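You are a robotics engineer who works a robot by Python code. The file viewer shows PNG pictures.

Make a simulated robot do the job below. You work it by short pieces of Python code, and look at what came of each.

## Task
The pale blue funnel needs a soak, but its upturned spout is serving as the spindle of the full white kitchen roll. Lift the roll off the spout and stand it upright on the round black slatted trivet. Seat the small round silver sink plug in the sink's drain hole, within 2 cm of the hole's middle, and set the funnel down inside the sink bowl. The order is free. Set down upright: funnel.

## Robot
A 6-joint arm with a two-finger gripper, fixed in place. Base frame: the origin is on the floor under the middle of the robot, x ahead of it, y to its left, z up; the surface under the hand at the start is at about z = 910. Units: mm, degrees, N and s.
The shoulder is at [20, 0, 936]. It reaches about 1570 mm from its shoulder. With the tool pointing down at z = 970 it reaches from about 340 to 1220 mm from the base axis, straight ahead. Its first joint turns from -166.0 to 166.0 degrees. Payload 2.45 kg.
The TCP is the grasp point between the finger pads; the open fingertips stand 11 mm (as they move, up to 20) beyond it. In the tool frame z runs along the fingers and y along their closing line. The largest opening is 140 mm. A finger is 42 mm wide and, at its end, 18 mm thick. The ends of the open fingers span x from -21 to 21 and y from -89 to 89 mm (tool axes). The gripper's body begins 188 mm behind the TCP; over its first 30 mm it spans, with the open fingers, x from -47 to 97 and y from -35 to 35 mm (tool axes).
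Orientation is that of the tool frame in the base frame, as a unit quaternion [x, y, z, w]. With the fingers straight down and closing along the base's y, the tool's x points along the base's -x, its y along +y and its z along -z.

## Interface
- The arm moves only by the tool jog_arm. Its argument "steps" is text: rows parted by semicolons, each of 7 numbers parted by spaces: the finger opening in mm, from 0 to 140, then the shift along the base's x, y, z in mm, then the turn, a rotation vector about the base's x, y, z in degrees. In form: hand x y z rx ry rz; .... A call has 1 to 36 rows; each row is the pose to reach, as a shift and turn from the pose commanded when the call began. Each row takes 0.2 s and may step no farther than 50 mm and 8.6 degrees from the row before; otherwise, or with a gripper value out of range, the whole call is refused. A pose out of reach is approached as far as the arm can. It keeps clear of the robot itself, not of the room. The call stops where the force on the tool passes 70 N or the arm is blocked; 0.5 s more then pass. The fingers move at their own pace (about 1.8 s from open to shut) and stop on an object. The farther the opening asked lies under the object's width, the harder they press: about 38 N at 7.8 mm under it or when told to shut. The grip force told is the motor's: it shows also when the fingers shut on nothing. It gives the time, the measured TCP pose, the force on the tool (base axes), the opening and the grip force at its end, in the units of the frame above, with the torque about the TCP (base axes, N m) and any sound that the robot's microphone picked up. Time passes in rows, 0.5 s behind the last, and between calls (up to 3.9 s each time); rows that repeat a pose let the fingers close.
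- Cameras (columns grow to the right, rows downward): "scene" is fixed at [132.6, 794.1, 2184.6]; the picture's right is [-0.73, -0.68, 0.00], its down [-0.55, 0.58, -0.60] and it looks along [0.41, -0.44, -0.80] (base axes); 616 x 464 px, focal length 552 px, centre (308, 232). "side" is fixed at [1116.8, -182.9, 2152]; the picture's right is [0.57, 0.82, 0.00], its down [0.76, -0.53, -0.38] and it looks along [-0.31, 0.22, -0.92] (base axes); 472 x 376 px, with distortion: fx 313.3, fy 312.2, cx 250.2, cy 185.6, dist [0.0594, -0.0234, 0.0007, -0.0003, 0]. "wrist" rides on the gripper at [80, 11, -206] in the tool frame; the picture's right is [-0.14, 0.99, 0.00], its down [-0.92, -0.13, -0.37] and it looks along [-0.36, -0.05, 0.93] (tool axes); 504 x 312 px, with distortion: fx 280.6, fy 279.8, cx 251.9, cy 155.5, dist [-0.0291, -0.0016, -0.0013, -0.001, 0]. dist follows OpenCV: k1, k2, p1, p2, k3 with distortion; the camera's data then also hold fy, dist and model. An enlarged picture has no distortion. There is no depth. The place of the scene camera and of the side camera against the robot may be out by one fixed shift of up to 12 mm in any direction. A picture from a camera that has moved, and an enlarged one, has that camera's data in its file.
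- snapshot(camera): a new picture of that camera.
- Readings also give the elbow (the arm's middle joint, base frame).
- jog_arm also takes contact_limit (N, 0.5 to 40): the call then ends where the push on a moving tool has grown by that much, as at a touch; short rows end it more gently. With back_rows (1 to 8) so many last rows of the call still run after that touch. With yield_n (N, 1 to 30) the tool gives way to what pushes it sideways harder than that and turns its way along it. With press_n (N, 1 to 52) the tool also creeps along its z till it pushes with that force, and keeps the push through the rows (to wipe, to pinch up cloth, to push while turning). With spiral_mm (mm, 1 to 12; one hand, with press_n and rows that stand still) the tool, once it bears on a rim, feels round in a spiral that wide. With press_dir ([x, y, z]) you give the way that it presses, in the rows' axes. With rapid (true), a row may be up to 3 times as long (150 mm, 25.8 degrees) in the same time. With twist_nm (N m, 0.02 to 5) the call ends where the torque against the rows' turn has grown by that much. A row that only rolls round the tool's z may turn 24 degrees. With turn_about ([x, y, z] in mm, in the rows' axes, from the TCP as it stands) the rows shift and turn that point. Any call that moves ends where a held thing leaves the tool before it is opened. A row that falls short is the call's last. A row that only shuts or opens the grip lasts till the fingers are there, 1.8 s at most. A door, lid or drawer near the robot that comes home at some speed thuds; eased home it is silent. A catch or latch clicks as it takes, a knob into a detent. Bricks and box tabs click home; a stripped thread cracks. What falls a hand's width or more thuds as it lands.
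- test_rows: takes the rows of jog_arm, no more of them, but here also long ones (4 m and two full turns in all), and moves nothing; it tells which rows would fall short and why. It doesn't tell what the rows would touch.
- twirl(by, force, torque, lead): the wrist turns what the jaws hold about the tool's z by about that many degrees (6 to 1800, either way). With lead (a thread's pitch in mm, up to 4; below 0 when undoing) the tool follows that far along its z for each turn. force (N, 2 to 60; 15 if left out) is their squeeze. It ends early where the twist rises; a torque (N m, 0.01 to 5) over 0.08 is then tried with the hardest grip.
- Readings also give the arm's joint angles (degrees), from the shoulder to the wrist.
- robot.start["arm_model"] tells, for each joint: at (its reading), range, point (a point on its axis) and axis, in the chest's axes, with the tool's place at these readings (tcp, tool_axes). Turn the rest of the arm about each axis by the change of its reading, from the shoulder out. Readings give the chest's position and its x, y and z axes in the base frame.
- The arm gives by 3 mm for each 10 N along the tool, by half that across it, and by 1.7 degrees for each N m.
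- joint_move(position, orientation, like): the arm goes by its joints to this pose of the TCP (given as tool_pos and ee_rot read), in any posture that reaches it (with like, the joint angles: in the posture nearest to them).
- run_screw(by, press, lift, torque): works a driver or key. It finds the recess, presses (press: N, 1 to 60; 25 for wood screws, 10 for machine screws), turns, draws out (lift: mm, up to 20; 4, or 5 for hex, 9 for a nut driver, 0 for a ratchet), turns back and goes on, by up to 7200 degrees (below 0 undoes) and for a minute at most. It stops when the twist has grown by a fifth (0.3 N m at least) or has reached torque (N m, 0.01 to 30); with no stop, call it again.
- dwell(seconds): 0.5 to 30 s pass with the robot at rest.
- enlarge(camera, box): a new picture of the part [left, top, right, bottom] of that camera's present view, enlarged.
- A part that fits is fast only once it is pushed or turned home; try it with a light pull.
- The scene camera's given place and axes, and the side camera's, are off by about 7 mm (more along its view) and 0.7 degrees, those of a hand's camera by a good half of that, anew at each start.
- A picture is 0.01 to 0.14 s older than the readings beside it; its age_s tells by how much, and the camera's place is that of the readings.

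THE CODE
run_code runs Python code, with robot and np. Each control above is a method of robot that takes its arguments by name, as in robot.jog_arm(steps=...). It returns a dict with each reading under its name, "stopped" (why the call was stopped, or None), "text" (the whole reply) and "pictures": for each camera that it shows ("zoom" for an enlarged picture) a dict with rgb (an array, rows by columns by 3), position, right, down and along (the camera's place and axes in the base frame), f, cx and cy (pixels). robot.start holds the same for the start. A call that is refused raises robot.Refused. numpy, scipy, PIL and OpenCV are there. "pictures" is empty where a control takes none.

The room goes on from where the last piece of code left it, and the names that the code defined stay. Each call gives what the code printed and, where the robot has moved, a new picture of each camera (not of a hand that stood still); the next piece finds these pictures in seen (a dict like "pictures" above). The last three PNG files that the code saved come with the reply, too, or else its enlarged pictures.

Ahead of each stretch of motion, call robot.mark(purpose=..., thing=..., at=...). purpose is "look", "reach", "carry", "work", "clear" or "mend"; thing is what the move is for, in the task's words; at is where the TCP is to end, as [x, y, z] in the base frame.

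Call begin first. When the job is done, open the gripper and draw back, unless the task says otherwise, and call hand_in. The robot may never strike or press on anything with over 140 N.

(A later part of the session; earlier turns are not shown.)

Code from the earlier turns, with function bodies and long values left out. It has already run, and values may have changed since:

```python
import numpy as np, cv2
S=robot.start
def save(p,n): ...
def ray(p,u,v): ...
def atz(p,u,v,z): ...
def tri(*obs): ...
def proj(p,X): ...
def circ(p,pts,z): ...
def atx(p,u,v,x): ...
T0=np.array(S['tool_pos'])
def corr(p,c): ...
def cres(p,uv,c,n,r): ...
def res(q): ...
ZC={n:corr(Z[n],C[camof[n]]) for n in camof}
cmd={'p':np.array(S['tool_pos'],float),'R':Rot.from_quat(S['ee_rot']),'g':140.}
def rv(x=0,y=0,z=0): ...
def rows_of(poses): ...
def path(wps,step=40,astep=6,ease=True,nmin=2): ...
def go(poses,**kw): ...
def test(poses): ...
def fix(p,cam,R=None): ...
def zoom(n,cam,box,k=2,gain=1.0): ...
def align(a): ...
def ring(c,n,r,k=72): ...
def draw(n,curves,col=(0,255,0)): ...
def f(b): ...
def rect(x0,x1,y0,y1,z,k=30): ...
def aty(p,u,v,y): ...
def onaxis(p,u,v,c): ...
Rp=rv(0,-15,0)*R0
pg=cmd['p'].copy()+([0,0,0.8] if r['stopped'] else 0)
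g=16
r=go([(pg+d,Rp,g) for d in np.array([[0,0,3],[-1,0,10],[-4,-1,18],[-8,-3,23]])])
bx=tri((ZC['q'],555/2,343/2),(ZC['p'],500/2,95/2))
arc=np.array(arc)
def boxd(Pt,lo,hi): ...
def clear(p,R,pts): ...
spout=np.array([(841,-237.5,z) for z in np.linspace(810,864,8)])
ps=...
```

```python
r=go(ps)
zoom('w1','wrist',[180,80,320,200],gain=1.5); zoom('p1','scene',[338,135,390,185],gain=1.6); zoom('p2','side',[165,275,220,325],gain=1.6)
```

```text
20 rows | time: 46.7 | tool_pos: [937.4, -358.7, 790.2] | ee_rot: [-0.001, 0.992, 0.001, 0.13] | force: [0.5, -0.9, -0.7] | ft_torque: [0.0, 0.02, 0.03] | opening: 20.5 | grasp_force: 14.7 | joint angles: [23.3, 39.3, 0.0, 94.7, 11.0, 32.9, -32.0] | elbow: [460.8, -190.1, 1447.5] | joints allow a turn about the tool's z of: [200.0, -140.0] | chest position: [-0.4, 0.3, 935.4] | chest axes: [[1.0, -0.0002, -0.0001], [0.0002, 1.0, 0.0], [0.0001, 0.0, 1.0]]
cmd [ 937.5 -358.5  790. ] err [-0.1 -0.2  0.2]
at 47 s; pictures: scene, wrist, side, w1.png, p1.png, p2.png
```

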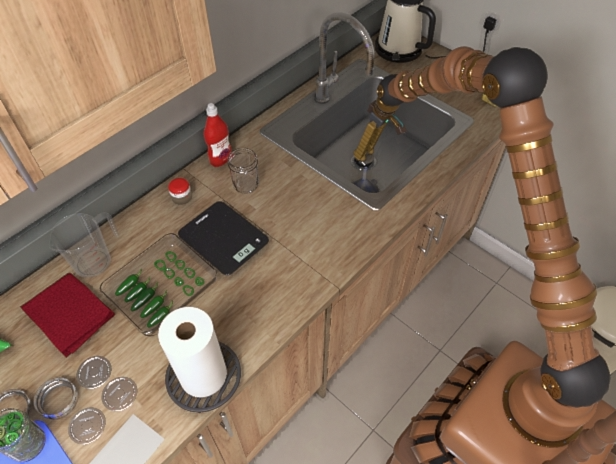

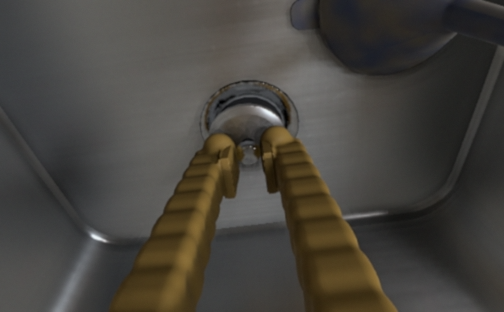

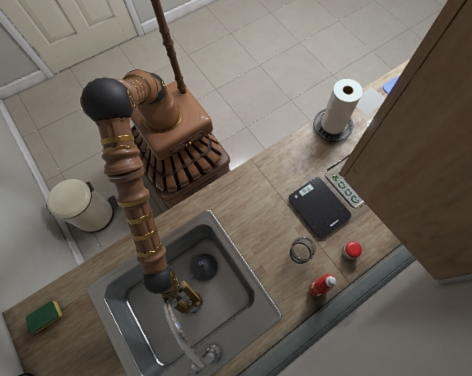

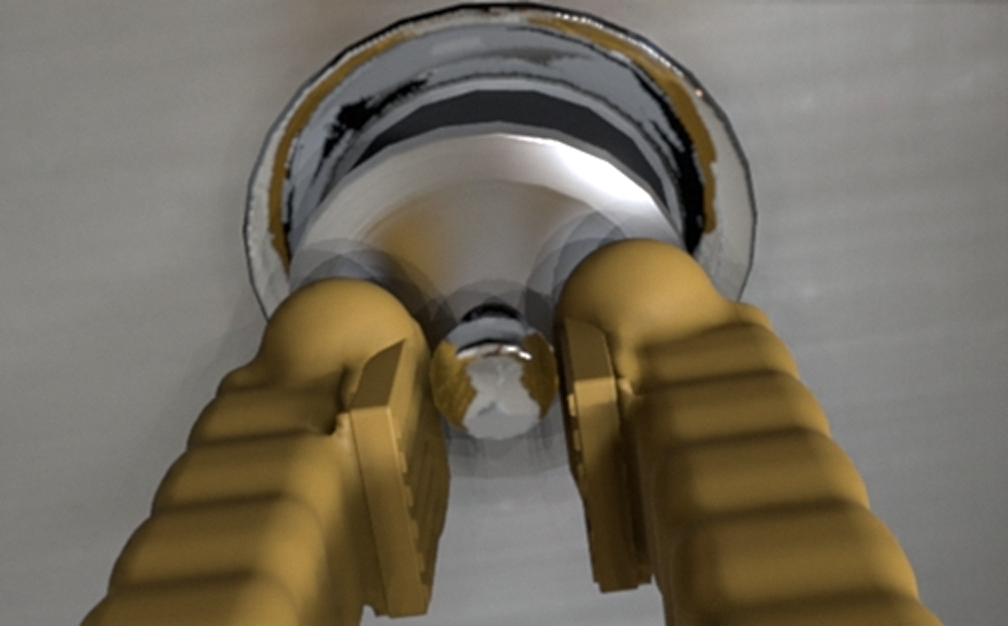

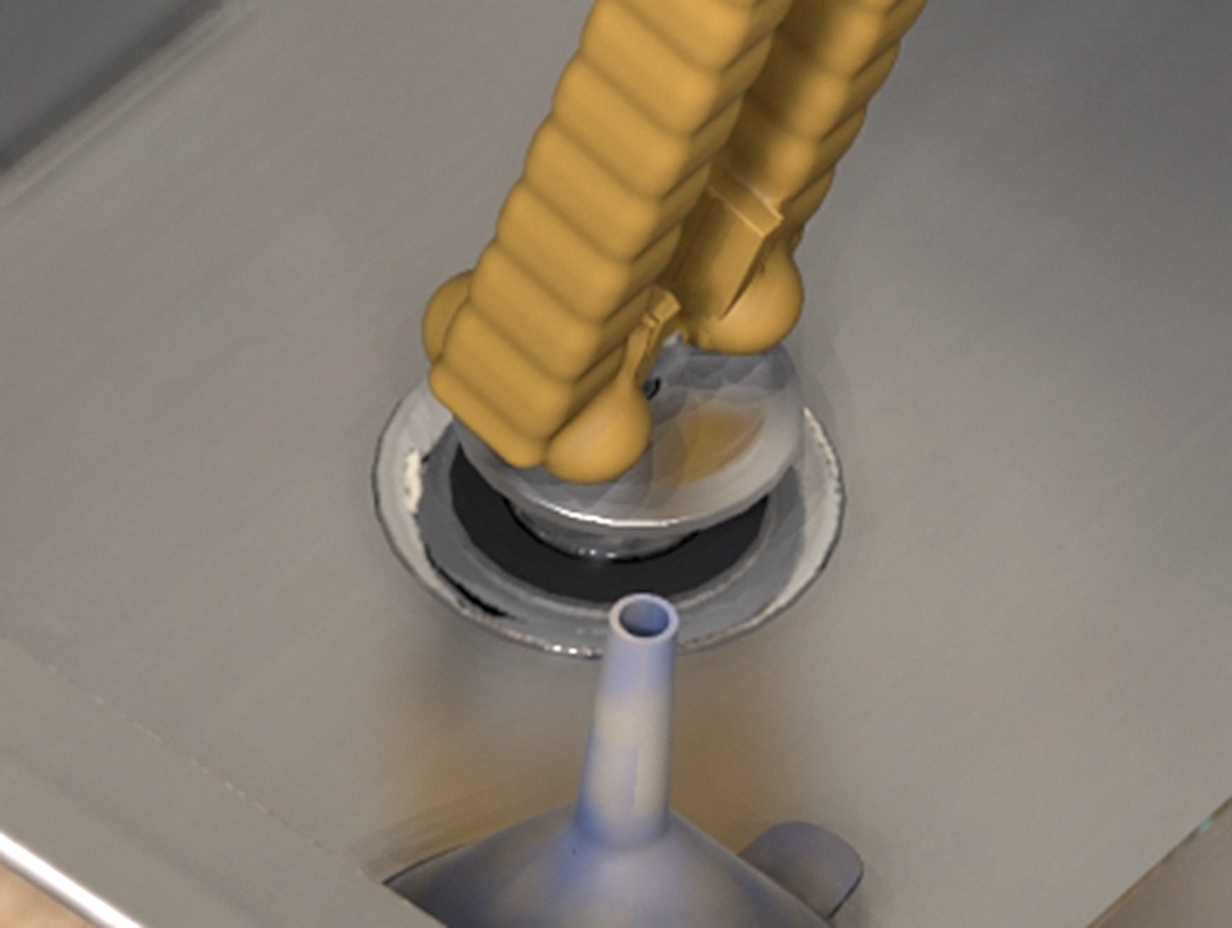

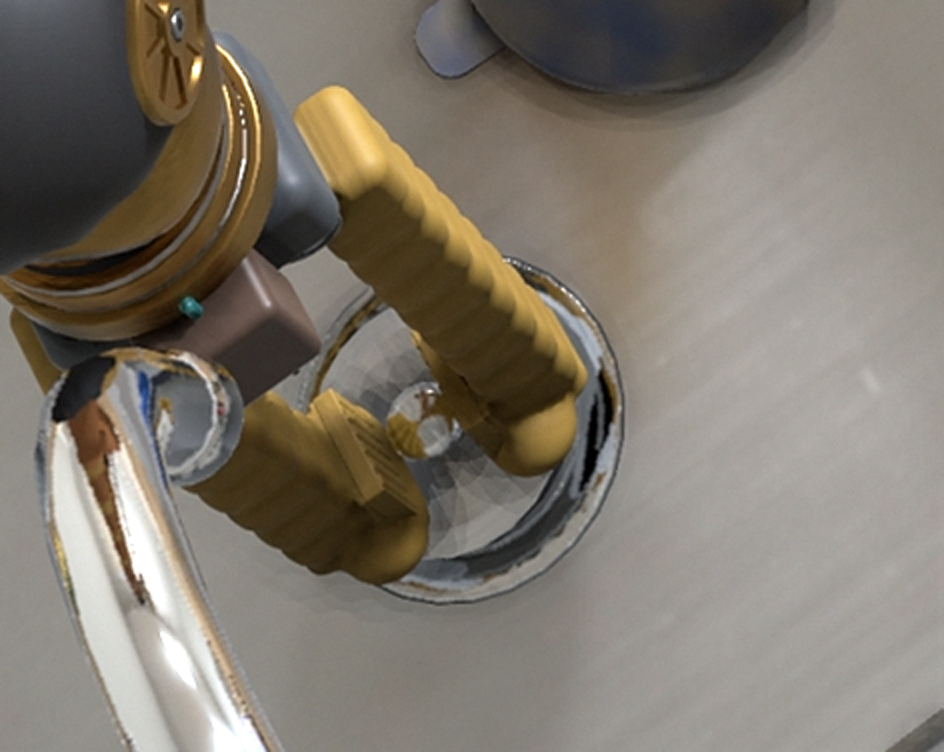

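```python
zp=916+790.2-945.2
dr=circ(ZC['w1'],[(243,232),(268,130),(345,50),(480,3),(620,28),(720,108),(757,220),(745,290),(258,305)],739.5)
pl=circ(ZC['w1'],[(290,265),(315,205),(380,150),(480,122),(570,135),(645,185),(686,245),(500,477)],zp)
print('wrist drain',dr,'plug',pl)
print('scene drain',circ(ZC['p1'],[(372,480),(395,400),(420,580),(520,645),(740,625),(845,500),(812,412)],739.5),'plug',circ(ZC['p1'],[(457,435),(510,497),(620,526),(740,505),(803,425),(785,350)],zp))
print('side drain',circ(ZC['p2'],[(303,400),(345,310),(520,260),(600,335),(624,425),(575,545),(450,604)],739.5),'knob',atz(ZC['p2'],426,420,936.6+790.2-945.2))
```

```text
wrist drain (array([ 935.9, -357.8,   46.3]), np.float64(0.2)) plug (array([ 935.7, -360.3,   35.2]), np.float64(0.7))
scene drain (array([ 937.3, -358.9,   45.6]), np.float64(1.2)) plug (array([ 936.7, -361.4,   34.4]), np.float64(0.7))
side drain (array([ 936. , -357.1,   45.3]), np.float64(0.9)) knob [ 934.87 -358.56  781.6 ]
at 47 s; pictures: none, as the robot has not moved
```

```python
ps=[(np.array([938,-356.5,z]),Rp,g) for z in (784,780,777,775,773,771,769,767,765,763,761,759)]
r=go(ps,contact_limit=5)
zoom('w1','wrist',[180,80,320,200],gain=1.5); zoom('p1','scene',[338,135,390,185],gain=1.6); zoom('p2','side',[165,275,220,325],gain=1.6)
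```

```text
12 rows | time: 49.1 | tool_pos: [938.5, -357.4, 771.6] | ee_rot: [-0.001, 0.992, 0.001, 0.13] | force: [0.2, 0.4, 1.2] | ft_torque: [-0.02, -0.02, 0.02] | opening: 20.5 | grasp_force: 14.8 | joint angles: [23.2, 40.3, 0.0, 95.1, 11.4, 31.3, -32.3] | elbow: [470.4, -193.2, 1436.8] | joints allow a turn about the tool's z of: [200.0, -140.0] | chest position: [-0.4, 0.3, 935.4] | chest axes: [[1.0, -0.0002, -0.0001], [0.0002, 1.0, 0.0], [0.0001, 0.0, 1.0]] | stopped in row 9: the force on the tool changed by as much as was asked; the commanded pose now lies on the row's line, as far along as the tool got
cmd [ 938.5 -357.4  771.6] err [0. 0. 0.]
at 49 s; pictures: scene, wrist, side, w1.png, p1.png, p2.png
```

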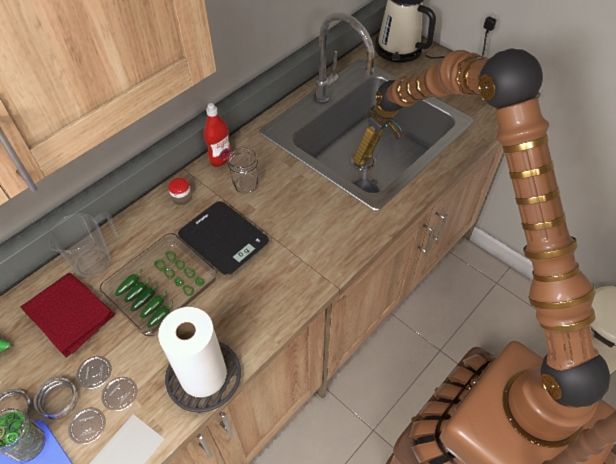

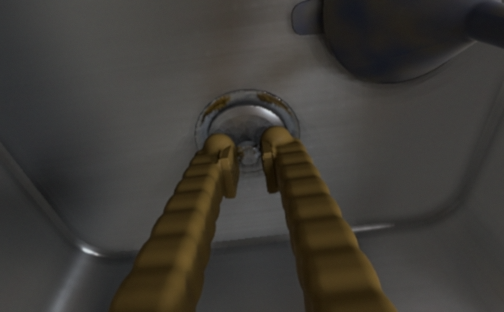

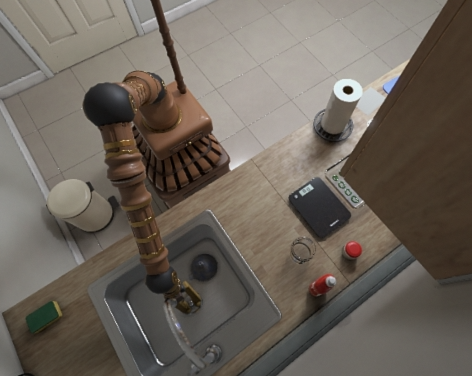

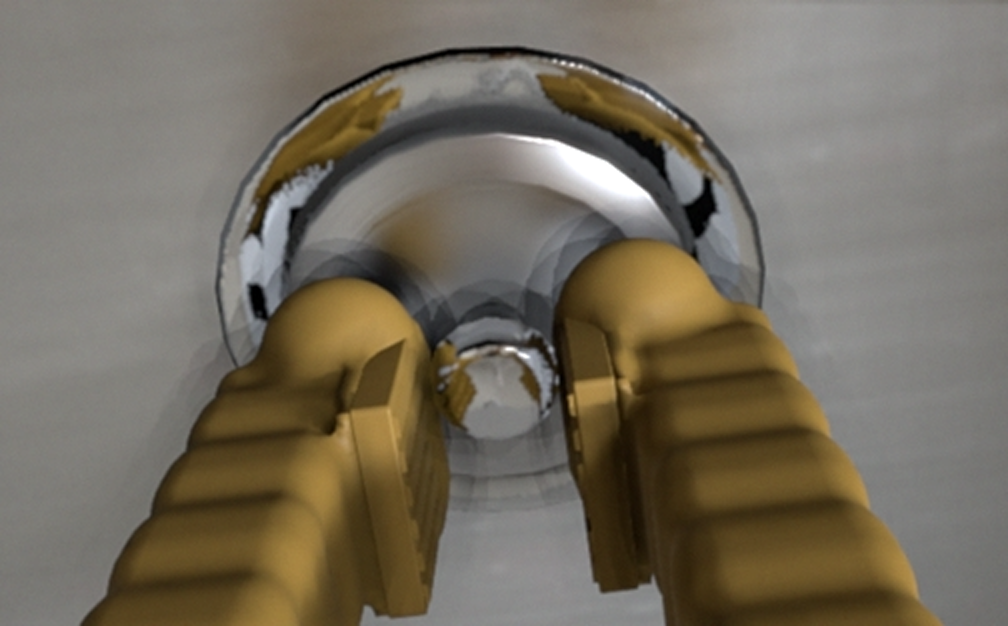

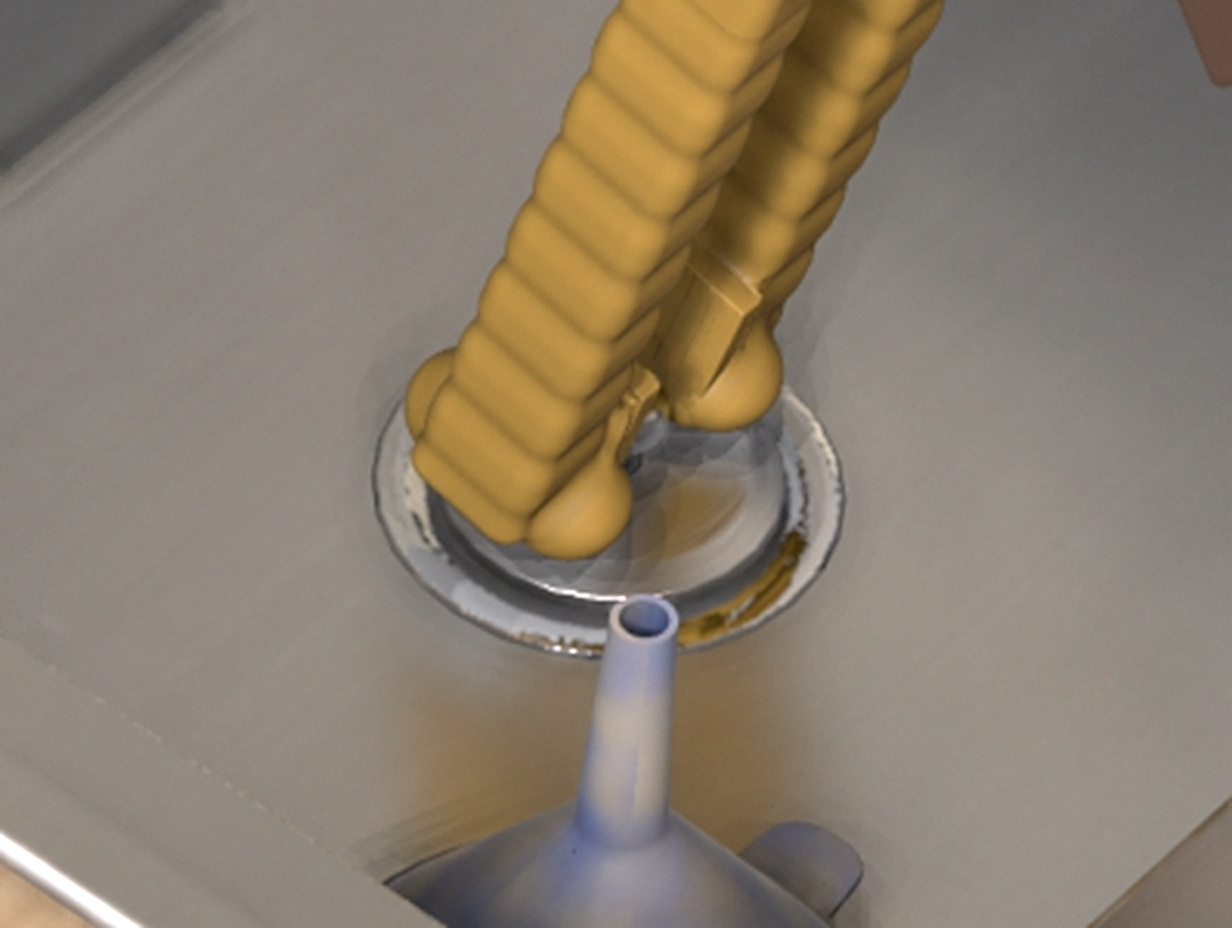

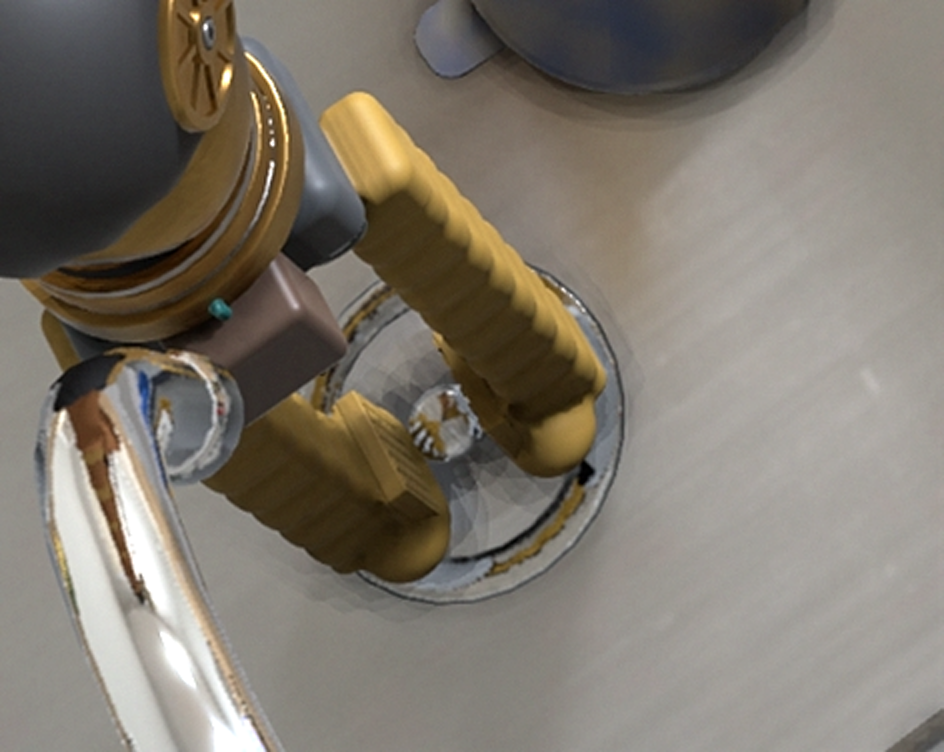

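```python
p0=cmd['p'].copy(); Rc=cmd['R']
robot.mark(purpose='clear',thing='silver sink plug',at=[800,-358,1040])
ps=[(p0,Rc,42)]+[(a,b,max(c,42)) for a,b,c in path([((930,-357.5,800),Rp,46),((893,-358,858),Rp,80),((840,-358,950),Rp,140),((800,-358,1040),Rp,140)],step=36)]
print([round(clear(p,R,arc)-14) for p,R,_ in ps])
r=go(ps)
zoom('p1','scene',[335,140,395,200],gain=1.6); zoom('p2','side',[165,240,235,325],gain=1.6); zoom('w1','wrist',[150,60,400,220],gain=1.4)
```

```text
[27, 28, 24, 25, 36, 48, 65, 80, 95, 112, 125, 126]
12 rows | time: 52.3 | tool_pos: [798.9, -356.8, 1039.6] | ee_rot: [-0.001, 0.991, -0.002, 0.132] | force: [-0.2, 0.7, 0.5] | ft_torque: [-0.02, -0.02, 0.01] | opening: 139.7 | grasp_force: 0.0 | joint angles: [27.2, 19.6, 0.0, 100.1, 9.3, 47.0, -32.8] | elbow: [267.3, -128.3, 1579.9] | joints allow a turn about the tool's z of: [200.0, -140.0] | chest position: [-0.4, 0.3, 935.4] | chest axes: [[1.0, -0.0002, -0.0001], [0.0002, 1.0, 0.0], [0.0001, 0.0, 1.0]]
cmd [ 800. -358. 1040.] err [-1.1  1.2 -0.4]
at 52 s; pictures: scene, wrist, side, p1.png, p2.png, w1.png
```

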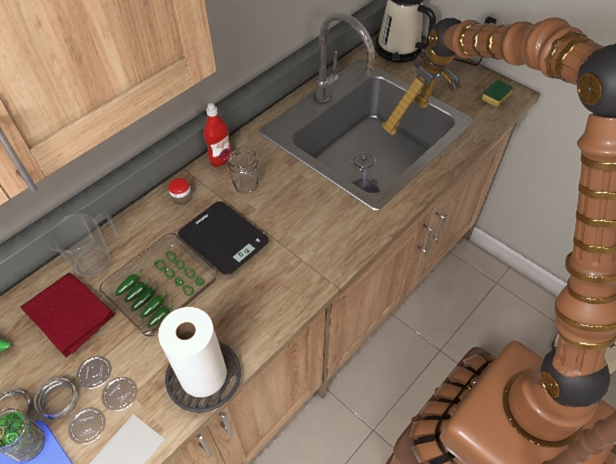

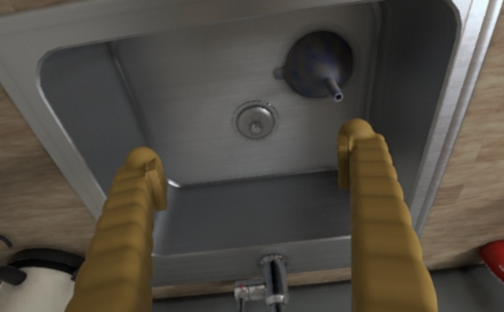

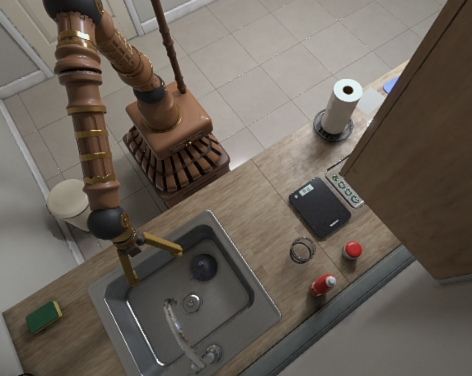

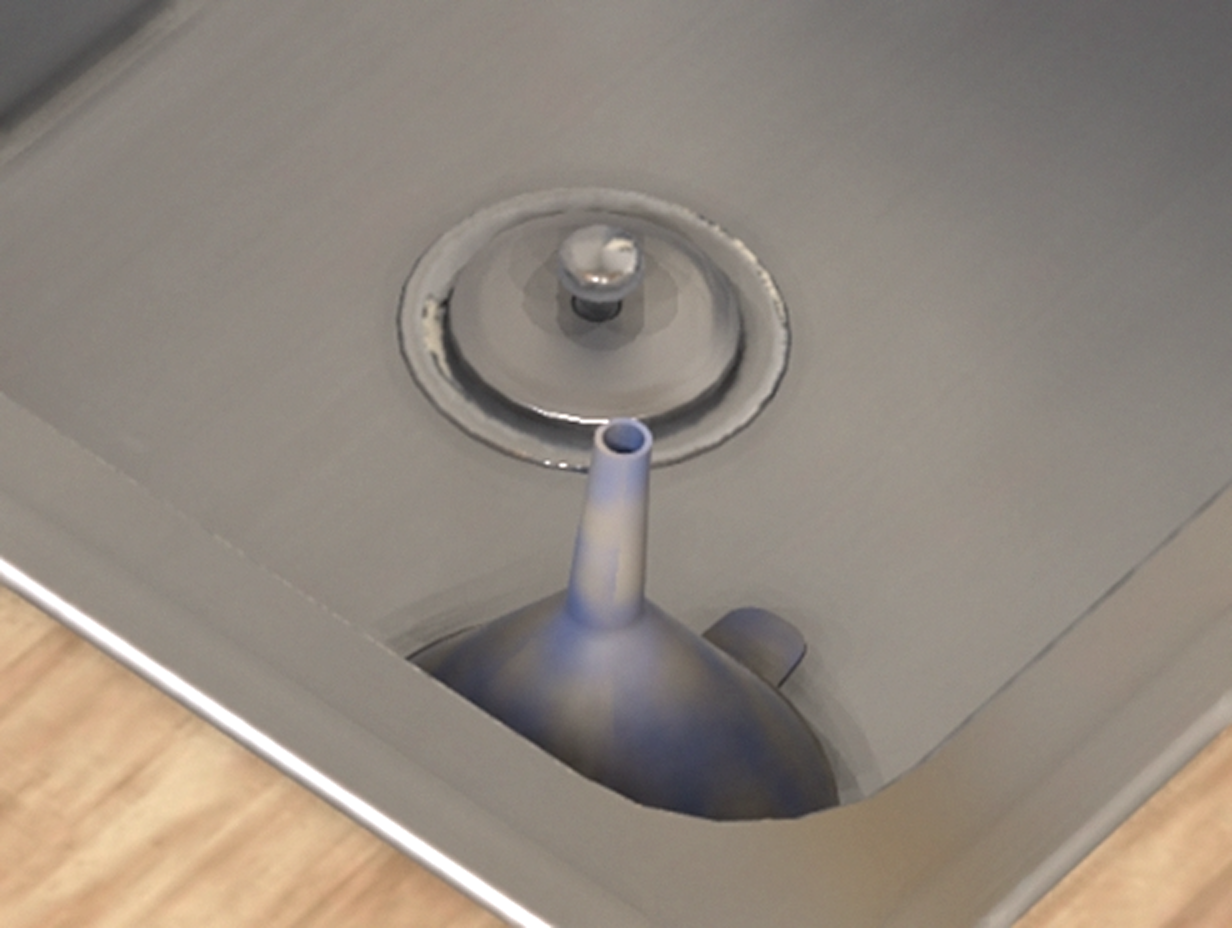

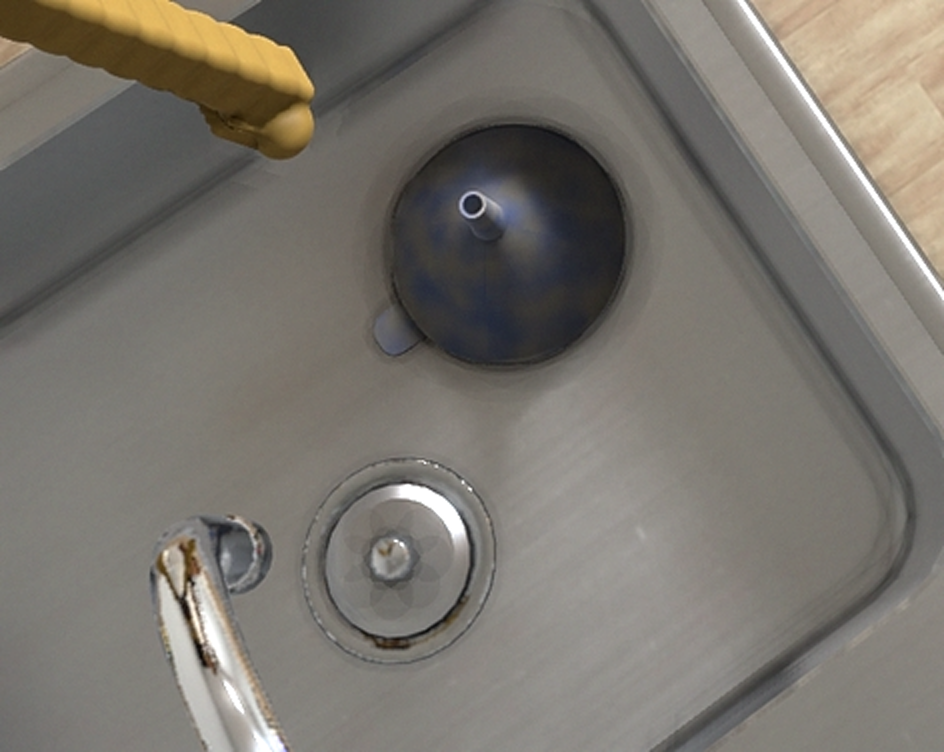

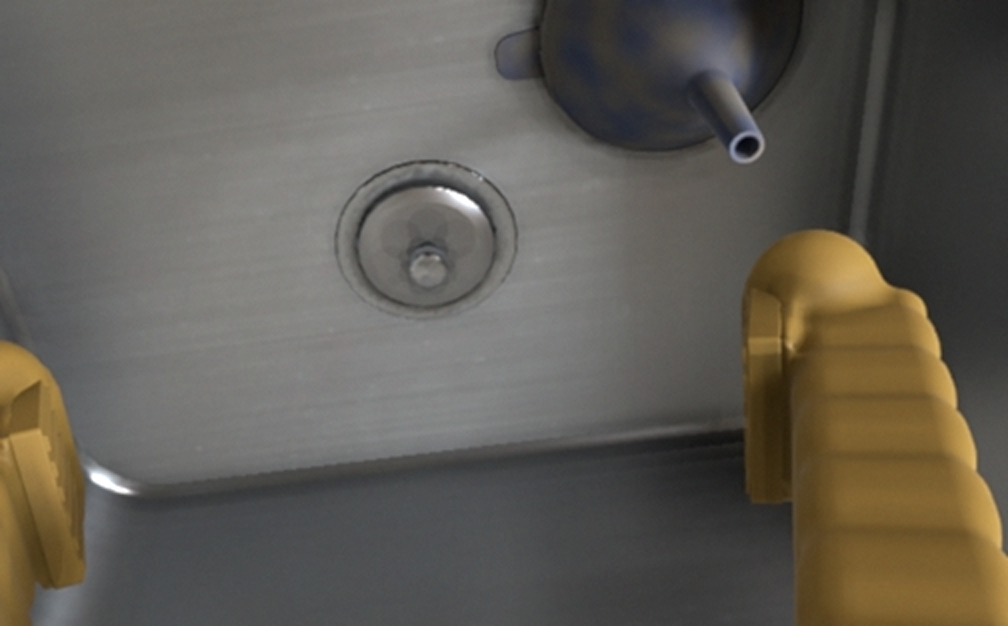

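```python
a=circ(ZC['p2'],[(303,565),(400,458),(496,555),(400,663)],739.5); b=circ(ZC['p2'],[(326,563),(400,483),(470,555),(397,638)],742.5)
print(a,b,'offset',np.linalg.norm(a[0][:2]-b[0][:2]))
zoom('s2','scene',[150,290,260,420]); zoom('d1','side',[300,70,380,155])
now=robot.snapshot(camera='scene')['pictures']['scene']['rgb']
save(np.hstack([S['pictures']['scene']['rgb'],now]),'cmp.png')
```

```text
(array([ 935.6, -356.7,   45.4]), np.float64(0.0)) (array([ 935.8, -357.1,   34. ]), np.float64(0.2)) offset 0.4472135954999579
at 52 s; pictures: s2.png, d1.png, cmp.png
```

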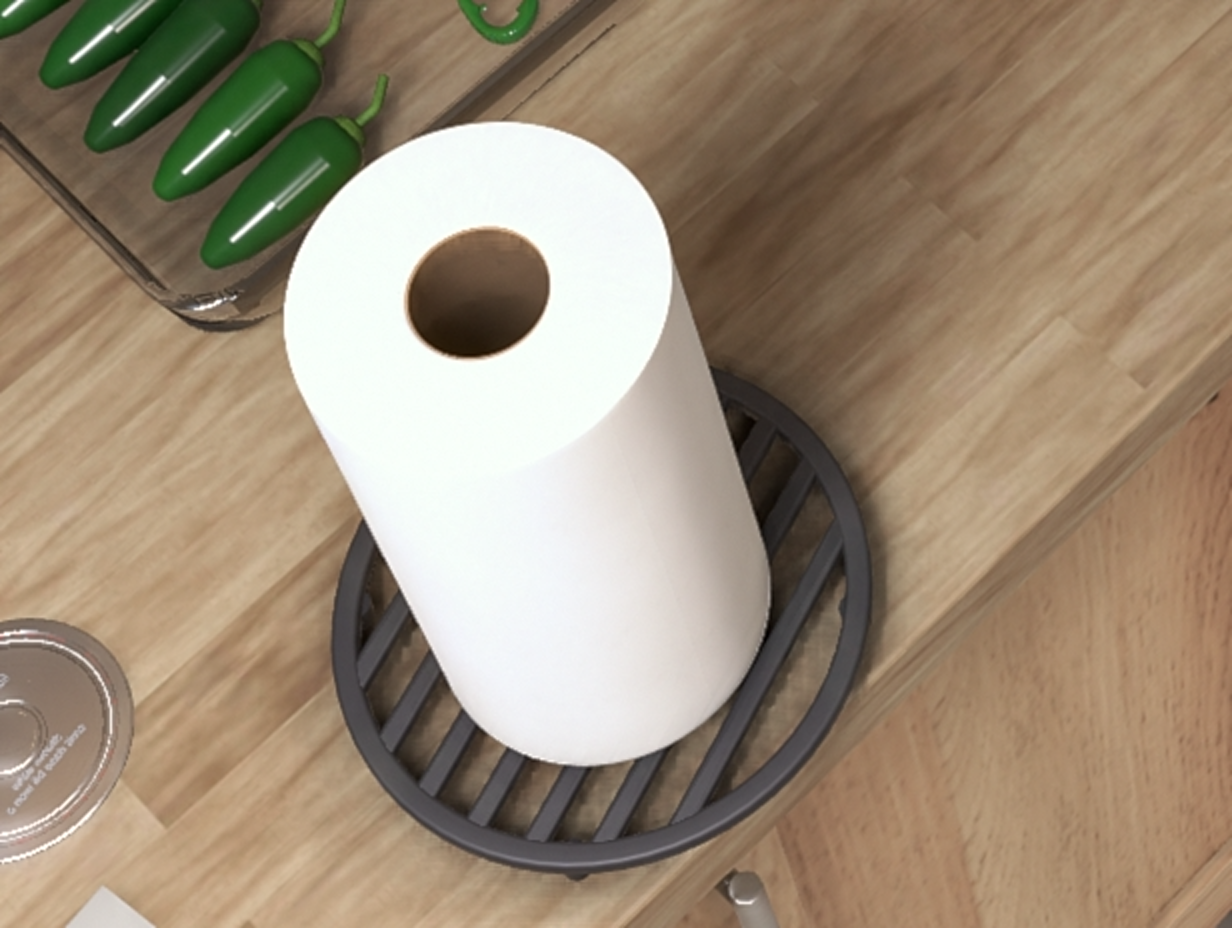

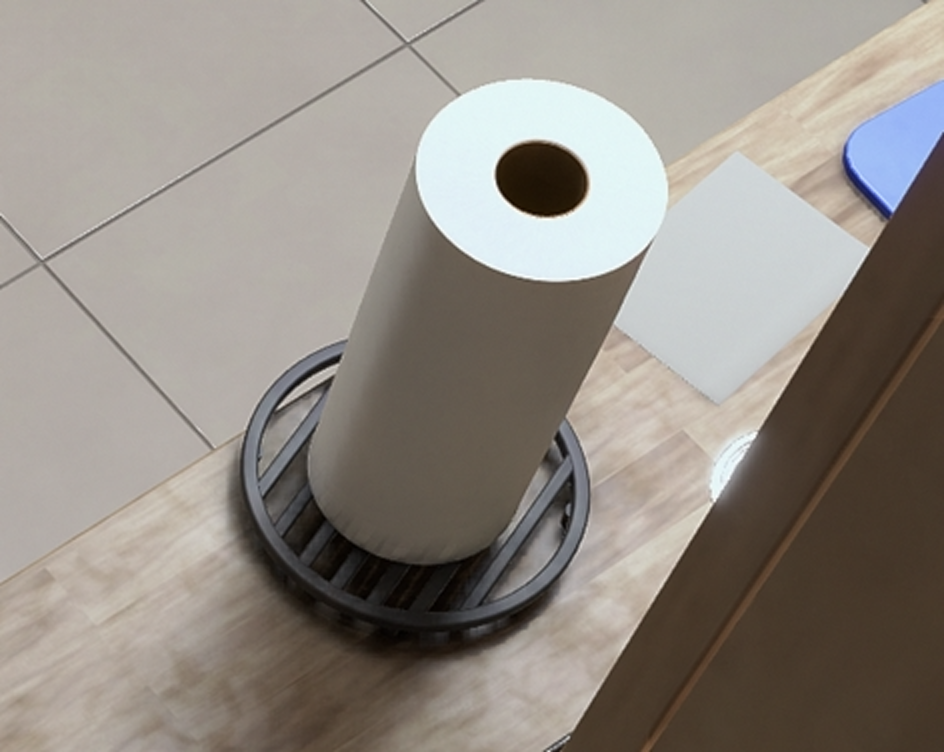

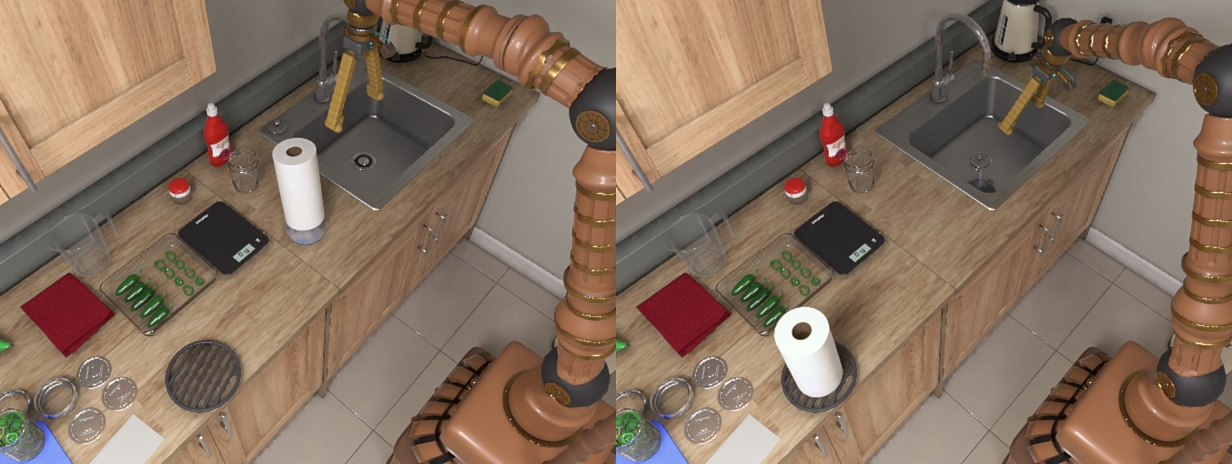

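Request:
hand_in()

```text
Handed in.
```

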